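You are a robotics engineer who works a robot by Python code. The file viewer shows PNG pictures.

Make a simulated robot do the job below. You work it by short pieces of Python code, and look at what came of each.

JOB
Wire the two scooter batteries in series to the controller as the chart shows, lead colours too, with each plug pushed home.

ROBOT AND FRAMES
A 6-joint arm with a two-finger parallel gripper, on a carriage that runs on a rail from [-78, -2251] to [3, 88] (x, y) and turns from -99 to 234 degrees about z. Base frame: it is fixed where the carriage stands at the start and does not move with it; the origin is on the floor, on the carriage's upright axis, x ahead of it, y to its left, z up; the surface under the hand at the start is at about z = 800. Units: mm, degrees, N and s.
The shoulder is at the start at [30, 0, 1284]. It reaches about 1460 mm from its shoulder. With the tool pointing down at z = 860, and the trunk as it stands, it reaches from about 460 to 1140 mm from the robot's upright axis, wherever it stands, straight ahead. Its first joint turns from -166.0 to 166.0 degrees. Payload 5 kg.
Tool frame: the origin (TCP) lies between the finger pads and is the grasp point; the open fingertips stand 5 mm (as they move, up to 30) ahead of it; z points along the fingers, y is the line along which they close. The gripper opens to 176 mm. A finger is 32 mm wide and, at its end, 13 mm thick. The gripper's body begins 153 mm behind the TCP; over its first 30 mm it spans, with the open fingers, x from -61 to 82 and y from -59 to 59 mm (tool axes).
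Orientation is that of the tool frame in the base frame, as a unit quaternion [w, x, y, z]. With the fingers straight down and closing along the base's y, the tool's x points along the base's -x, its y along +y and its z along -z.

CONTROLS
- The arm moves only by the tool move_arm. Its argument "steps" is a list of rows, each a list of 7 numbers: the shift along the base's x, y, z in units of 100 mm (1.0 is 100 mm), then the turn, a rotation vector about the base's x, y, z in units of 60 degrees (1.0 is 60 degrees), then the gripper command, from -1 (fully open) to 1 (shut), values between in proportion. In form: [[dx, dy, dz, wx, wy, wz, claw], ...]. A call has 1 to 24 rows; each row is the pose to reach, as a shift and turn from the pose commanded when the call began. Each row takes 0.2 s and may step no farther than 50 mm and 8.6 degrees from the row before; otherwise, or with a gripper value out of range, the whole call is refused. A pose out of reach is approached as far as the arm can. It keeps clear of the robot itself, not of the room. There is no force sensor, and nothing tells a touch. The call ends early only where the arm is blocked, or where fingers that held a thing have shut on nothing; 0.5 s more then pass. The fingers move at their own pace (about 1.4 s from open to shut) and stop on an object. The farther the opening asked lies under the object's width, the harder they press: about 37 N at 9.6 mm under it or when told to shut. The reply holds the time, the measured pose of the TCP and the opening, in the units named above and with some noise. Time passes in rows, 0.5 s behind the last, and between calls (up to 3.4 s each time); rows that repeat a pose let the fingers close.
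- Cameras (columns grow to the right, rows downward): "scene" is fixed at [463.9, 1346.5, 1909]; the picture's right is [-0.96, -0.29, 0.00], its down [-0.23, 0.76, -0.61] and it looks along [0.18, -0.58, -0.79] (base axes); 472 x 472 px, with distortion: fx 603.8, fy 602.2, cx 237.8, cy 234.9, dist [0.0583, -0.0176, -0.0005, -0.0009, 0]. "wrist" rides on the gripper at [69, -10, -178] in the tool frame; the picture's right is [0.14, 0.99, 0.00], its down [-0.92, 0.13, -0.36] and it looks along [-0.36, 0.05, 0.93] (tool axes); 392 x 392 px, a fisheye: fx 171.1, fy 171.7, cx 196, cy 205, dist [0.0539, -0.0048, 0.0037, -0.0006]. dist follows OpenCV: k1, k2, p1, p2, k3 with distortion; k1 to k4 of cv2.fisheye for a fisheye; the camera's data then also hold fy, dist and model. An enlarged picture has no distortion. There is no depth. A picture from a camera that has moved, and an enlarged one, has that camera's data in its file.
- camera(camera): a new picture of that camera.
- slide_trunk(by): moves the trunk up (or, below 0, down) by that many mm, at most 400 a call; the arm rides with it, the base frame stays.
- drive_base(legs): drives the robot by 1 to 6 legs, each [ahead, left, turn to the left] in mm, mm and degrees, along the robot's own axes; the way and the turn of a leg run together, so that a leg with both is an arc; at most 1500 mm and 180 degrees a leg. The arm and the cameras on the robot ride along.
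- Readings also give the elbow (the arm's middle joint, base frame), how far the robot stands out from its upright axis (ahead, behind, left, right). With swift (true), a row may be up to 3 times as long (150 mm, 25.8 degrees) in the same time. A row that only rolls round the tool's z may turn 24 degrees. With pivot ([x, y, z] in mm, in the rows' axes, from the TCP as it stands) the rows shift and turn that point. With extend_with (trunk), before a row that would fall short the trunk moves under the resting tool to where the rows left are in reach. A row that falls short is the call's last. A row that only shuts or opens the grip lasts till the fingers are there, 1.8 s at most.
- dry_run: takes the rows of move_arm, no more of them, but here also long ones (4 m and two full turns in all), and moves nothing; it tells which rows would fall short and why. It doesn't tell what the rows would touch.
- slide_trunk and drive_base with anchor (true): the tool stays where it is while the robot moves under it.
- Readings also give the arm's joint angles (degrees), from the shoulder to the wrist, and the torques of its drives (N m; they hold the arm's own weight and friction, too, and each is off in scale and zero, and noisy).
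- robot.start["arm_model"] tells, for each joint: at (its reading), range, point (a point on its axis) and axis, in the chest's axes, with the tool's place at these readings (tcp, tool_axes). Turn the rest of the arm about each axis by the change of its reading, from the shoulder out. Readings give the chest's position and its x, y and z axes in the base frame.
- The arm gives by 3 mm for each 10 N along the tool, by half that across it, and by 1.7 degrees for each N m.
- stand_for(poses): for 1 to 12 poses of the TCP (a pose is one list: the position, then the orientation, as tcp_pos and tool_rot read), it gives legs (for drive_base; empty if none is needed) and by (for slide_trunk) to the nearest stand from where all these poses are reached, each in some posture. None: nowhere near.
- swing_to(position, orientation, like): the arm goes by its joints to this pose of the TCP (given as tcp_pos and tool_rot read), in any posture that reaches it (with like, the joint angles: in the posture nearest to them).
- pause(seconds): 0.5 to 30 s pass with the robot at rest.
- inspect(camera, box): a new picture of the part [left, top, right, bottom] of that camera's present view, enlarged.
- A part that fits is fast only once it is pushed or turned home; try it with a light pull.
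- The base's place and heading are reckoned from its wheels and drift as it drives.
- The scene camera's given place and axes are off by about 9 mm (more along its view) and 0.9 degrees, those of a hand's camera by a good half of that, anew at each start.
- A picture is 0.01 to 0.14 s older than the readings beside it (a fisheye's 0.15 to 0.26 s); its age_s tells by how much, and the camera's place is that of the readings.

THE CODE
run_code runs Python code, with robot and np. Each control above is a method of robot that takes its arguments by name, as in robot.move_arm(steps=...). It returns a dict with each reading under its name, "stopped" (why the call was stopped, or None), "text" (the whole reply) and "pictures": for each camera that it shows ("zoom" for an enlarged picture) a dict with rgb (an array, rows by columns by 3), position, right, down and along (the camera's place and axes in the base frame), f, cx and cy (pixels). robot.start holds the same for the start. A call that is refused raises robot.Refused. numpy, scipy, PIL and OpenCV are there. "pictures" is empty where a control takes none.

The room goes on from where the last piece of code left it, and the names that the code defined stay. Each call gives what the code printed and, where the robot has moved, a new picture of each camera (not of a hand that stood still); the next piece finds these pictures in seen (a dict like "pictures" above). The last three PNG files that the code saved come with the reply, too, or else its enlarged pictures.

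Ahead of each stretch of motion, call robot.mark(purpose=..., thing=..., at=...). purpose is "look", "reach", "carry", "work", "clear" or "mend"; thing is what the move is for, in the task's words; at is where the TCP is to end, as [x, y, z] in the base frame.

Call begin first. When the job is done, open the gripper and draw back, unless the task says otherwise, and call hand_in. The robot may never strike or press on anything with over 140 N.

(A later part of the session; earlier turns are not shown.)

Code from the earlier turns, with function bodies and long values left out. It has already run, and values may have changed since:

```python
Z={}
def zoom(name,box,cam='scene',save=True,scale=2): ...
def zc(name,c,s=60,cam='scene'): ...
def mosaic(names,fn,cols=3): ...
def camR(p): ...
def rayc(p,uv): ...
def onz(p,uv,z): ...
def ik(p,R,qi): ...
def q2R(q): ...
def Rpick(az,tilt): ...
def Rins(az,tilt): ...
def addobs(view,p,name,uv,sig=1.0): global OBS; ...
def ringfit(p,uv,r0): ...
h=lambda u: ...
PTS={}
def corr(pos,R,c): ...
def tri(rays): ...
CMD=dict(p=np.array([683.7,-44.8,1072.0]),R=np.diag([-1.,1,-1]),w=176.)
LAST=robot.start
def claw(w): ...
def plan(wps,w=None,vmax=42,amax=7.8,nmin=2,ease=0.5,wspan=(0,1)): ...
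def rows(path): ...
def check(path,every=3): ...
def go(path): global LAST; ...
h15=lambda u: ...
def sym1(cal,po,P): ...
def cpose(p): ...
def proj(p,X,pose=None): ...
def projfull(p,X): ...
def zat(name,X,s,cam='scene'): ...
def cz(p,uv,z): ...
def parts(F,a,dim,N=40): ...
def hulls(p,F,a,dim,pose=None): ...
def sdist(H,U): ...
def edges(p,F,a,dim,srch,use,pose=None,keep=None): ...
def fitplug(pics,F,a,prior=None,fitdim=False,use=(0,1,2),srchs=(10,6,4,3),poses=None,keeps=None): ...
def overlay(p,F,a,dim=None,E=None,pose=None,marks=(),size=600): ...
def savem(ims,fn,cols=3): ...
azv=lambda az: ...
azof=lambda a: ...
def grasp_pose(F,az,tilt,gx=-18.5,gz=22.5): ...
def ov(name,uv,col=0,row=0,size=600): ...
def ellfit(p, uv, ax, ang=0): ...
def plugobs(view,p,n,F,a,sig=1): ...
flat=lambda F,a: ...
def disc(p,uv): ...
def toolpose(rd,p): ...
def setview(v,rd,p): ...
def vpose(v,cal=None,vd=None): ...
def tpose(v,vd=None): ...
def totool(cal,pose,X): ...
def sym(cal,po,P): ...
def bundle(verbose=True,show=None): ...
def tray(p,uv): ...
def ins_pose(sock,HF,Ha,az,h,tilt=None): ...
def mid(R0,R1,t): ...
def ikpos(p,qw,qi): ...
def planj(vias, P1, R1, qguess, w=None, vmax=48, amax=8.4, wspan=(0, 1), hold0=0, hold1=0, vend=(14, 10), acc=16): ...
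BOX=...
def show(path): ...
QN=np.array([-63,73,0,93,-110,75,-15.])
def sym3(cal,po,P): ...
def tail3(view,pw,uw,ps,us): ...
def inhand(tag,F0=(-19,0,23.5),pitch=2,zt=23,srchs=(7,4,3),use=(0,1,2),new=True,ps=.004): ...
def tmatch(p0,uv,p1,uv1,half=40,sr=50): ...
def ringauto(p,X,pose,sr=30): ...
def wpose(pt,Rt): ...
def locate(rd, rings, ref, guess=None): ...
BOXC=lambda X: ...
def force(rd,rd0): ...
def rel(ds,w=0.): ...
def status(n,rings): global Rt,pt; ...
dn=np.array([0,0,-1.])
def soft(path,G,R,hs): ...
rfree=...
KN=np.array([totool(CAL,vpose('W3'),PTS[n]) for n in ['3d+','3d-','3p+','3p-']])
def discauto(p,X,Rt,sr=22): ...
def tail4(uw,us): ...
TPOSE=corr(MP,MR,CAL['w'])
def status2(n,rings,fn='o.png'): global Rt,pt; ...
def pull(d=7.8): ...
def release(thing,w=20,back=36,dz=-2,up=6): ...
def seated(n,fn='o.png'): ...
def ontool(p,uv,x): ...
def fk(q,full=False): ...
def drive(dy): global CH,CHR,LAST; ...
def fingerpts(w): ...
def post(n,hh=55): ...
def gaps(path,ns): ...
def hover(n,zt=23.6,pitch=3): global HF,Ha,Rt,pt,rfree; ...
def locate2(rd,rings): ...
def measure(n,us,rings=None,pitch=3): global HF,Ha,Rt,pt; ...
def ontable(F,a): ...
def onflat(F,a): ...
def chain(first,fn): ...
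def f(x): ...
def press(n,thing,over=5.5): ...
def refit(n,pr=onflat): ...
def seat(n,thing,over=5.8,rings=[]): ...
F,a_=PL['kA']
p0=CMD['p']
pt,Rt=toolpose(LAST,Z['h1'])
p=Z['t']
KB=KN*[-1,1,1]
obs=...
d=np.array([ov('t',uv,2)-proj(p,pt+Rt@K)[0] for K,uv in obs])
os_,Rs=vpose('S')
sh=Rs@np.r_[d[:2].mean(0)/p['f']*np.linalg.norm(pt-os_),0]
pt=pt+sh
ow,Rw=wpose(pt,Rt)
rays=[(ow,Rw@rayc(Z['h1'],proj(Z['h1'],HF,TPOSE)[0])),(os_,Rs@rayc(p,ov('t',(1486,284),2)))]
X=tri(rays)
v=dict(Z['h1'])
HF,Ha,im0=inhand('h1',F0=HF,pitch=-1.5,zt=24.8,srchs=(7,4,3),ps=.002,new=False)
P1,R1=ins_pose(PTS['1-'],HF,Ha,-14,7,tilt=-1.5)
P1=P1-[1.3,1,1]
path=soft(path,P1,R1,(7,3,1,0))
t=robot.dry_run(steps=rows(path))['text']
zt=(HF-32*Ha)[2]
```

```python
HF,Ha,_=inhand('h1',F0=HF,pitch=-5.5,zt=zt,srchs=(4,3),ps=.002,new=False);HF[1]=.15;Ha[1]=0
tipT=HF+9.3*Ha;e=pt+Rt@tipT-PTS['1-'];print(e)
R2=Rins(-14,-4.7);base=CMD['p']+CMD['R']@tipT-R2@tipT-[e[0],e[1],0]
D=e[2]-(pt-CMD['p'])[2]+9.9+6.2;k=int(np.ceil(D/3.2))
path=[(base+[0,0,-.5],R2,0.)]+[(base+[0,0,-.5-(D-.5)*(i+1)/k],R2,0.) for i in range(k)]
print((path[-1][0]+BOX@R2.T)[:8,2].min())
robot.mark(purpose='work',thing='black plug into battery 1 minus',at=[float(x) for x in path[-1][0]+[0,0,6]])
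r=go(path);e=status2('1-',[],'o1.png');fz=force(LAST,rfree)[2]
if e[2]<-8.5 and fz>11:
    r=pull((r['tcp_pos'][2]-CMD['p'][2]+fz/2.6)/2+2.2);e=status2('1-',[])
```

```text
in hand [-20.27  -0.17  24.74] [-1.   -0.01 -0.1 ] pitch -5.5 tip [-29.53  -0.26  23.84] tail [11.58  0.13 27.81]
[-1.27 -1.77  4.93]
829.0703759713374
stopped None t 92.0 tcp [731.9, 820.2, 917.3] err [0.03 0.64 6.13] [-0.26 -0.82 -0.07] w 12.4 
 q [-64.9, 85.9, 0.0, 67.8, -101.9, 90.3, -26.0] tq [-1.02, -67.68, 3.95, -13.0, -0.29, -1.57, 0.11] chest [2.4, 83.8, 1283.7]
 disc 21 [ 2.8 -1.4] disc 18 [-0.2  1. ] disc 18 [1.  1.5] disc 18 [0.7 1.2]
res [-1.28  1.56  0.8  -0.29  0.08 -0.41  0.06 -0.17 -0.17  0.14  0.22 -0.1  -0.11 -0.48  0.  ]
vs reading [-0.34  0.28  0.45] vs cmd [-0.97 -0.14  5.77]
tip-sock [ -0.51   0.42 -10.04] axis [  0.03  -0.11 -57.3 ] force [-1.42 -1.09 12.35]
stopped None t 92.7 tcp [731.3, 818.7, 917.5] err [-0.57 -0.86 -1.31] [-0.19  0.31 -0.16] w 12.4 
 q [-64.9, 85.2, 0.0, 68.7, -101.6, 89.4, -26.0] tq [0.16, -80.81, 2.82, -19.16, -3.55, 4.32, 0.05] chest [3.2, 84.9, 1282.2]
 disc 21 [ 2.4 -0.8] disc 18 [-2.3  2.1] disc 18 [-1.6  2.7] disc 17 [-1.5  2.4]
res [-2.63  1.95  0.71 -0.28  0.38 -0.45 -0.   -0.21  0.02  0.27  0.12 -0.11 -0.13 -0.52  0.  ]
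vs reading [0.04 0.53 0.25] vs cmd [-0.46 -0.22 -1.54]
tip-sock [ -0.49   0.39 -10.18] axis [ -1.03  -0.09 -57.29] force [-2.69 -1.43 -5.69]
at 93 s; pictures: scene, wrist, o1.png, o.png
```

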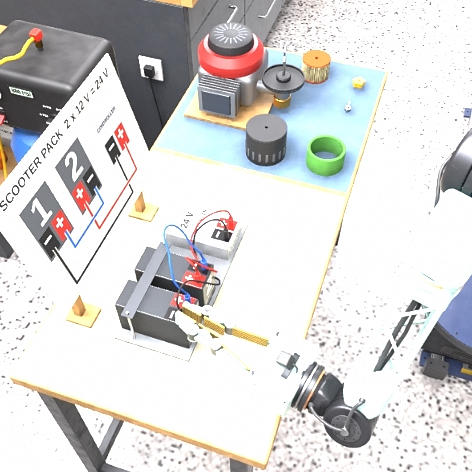

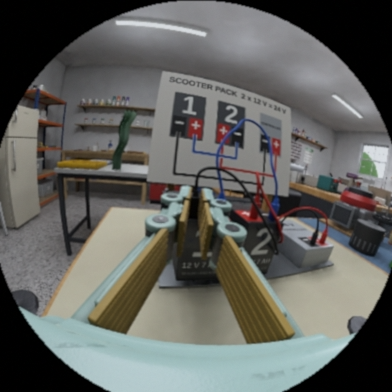

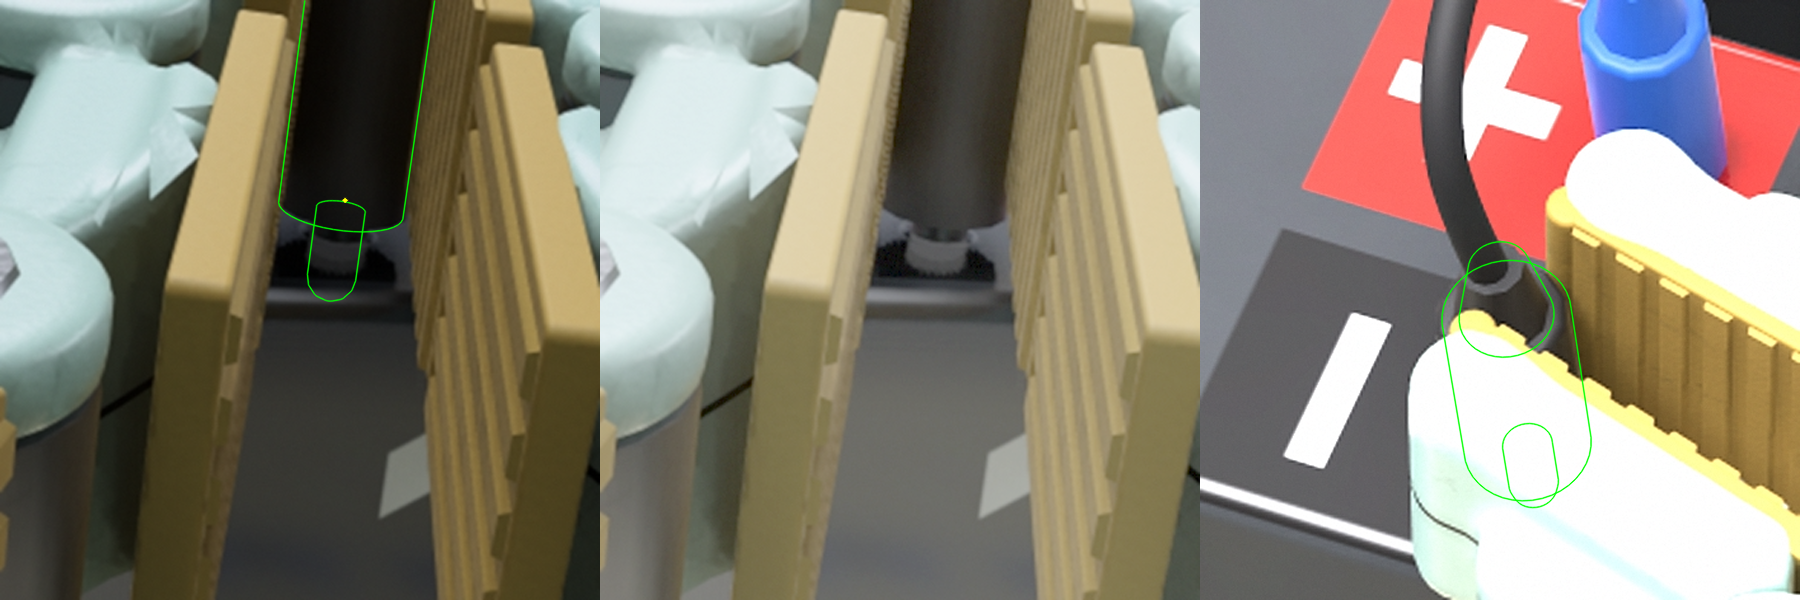

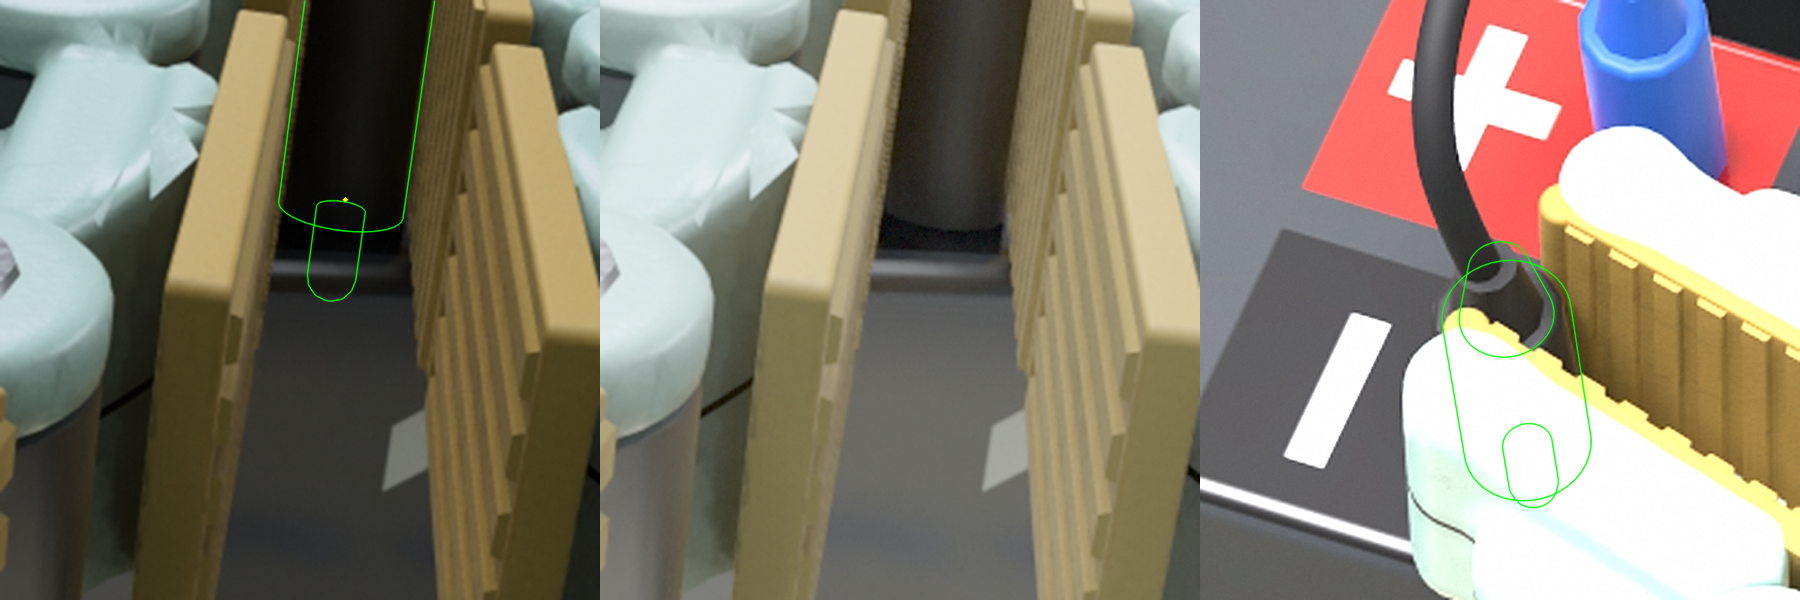

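```python
z=azv(-14);o=np.array([-.5,-.4,-1.6])
path=rel([o],0.)+rel([o,o-z*8+[0,0,.5],o-z*26+[0,1,3]],19.)+rel([o-z*55+[0,3,14]],26.)+rel([o-z*90+[0,4,34]],45.)+rel([o-z*120+[0,4,55]],65.)+rel([o-z*138+[0,4,68]],80.)+rel([o-z*144+[0,4,72]],90.)
t=robot.dry_run(steps=rows(path))['text'];print(t)
robot.mark(purpose='clear',thing='black lead plug',at=[float(x) for x in path[-1][0]])
r=go(path)
ims=[]
for n in ['1-','1+','2+','2-','c-','c+']:
    zat('t',PTS[n]+[0,0,16],24);ims.append(overlay(Z['t'],PTS[n],dn,size=500))
savem(ims,'o.png');zoom('n1',[110,195,275,360]);zc('n2',(222,165),150,'wrist');savem([overlay(Z['n2'],None,dn,size=900)],'n2.png')
```

```text
every row is in reach
stopped None t 95.1 tcp [592.3, 858.1, 988.9] err [ 0.66  0.11 -0.31] [-0.   -0.04  0.09] w 89.5 
 q [-74.2, 78.5, 0.0, 76.4, -93.4, 93.5, -25.1] tq [-1.48, -73.76, 2.24, -14.83, -1.73, 3.17, -0.01] chest [3.1, 84.8, 1282.3]
at 95 s; pictures: scene, wrist, o.png, n1.png, n2.png
```

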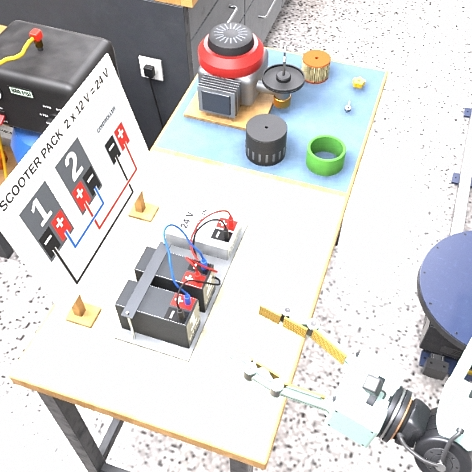

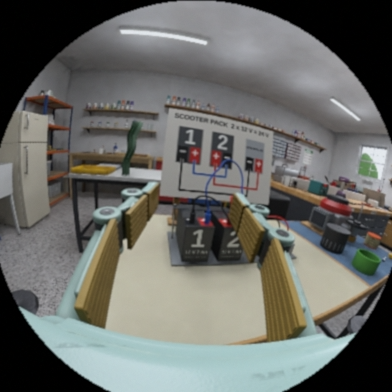

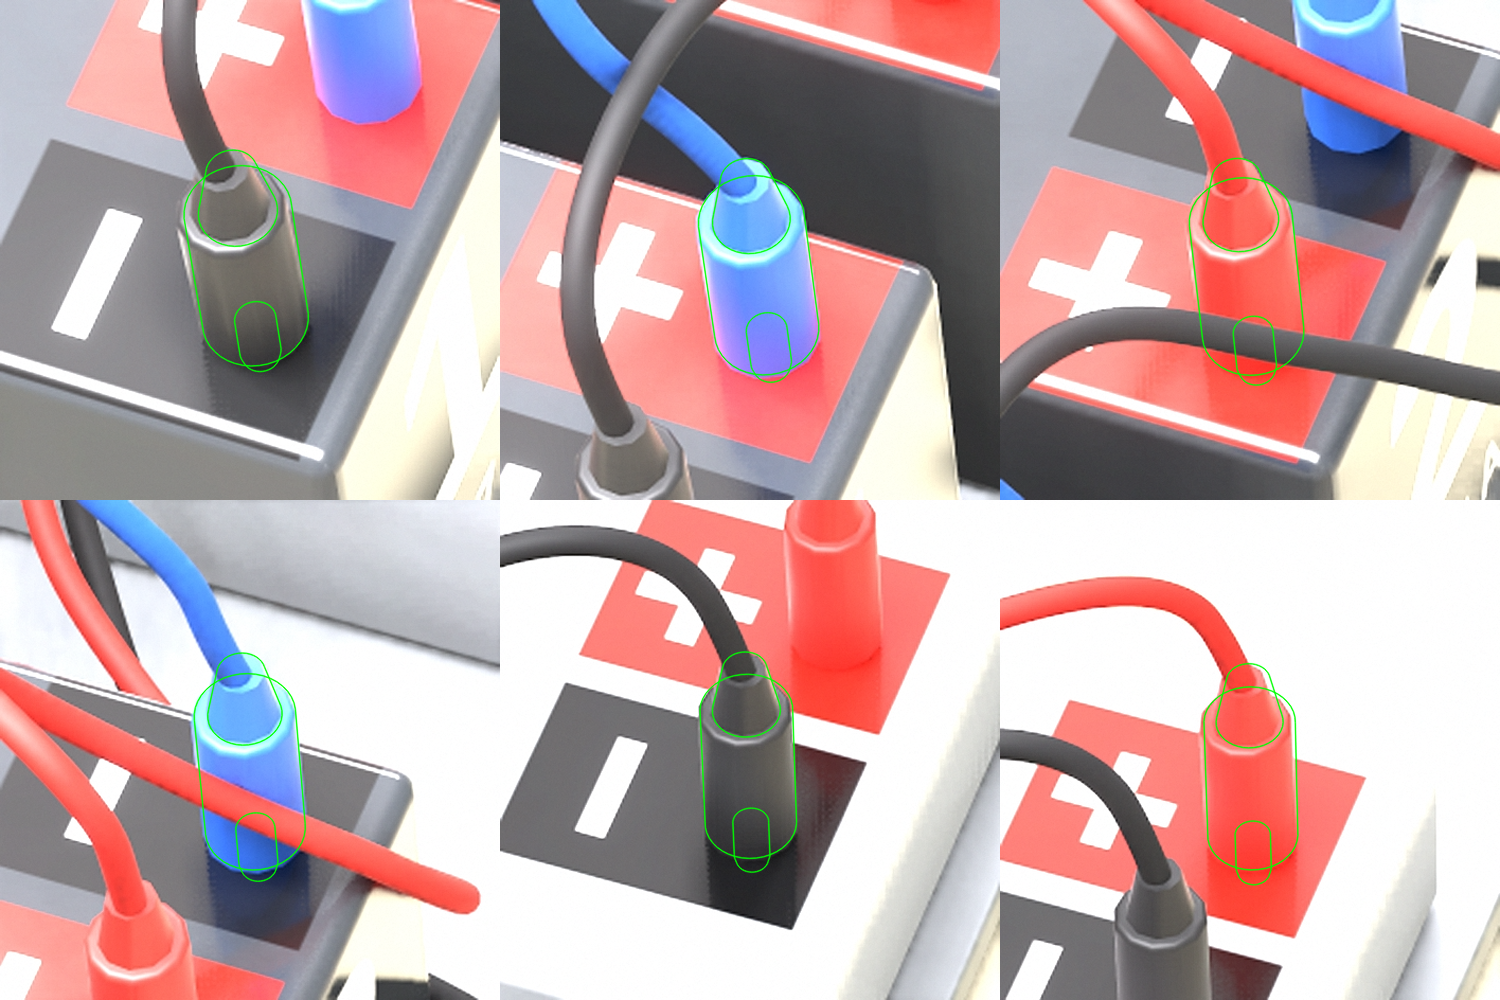

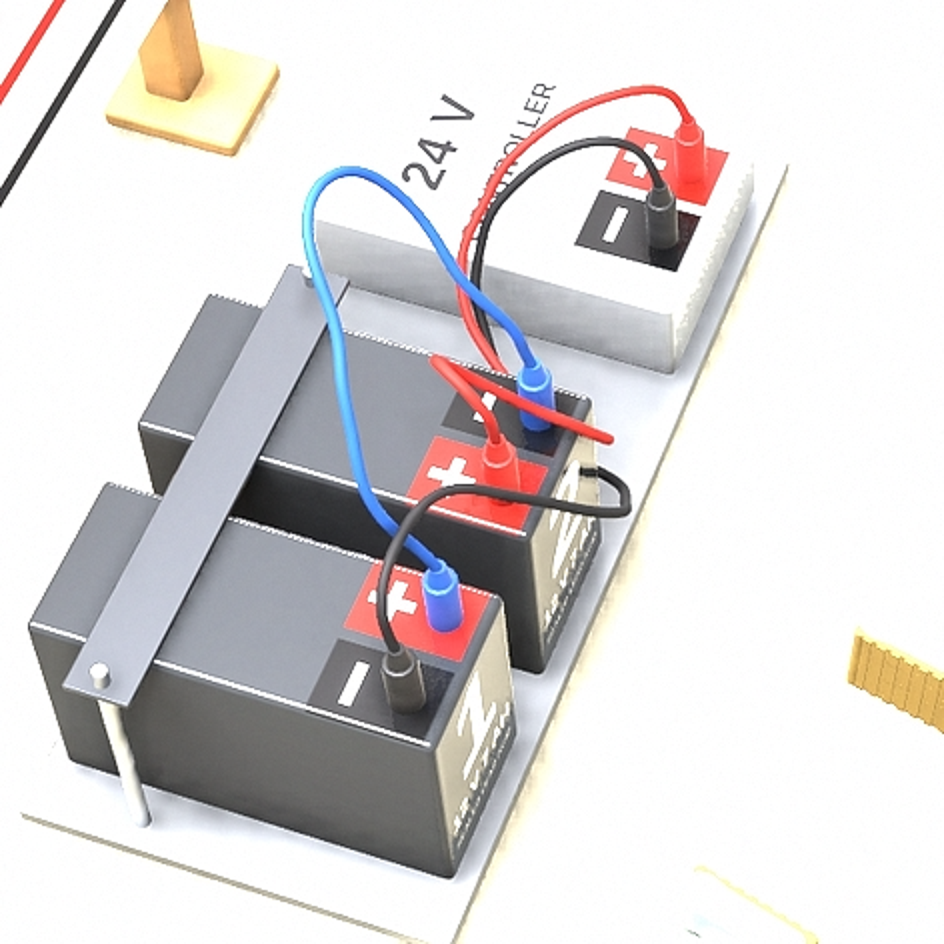

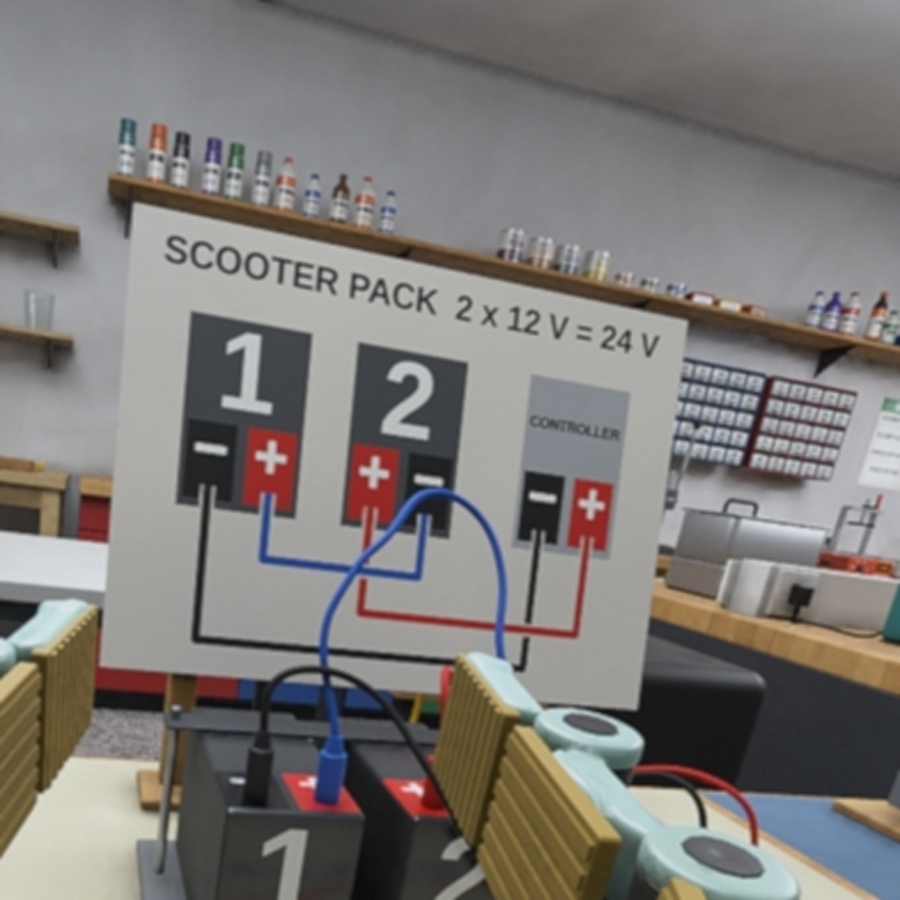

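Request:
hand_in()

```text
Handed in.
```

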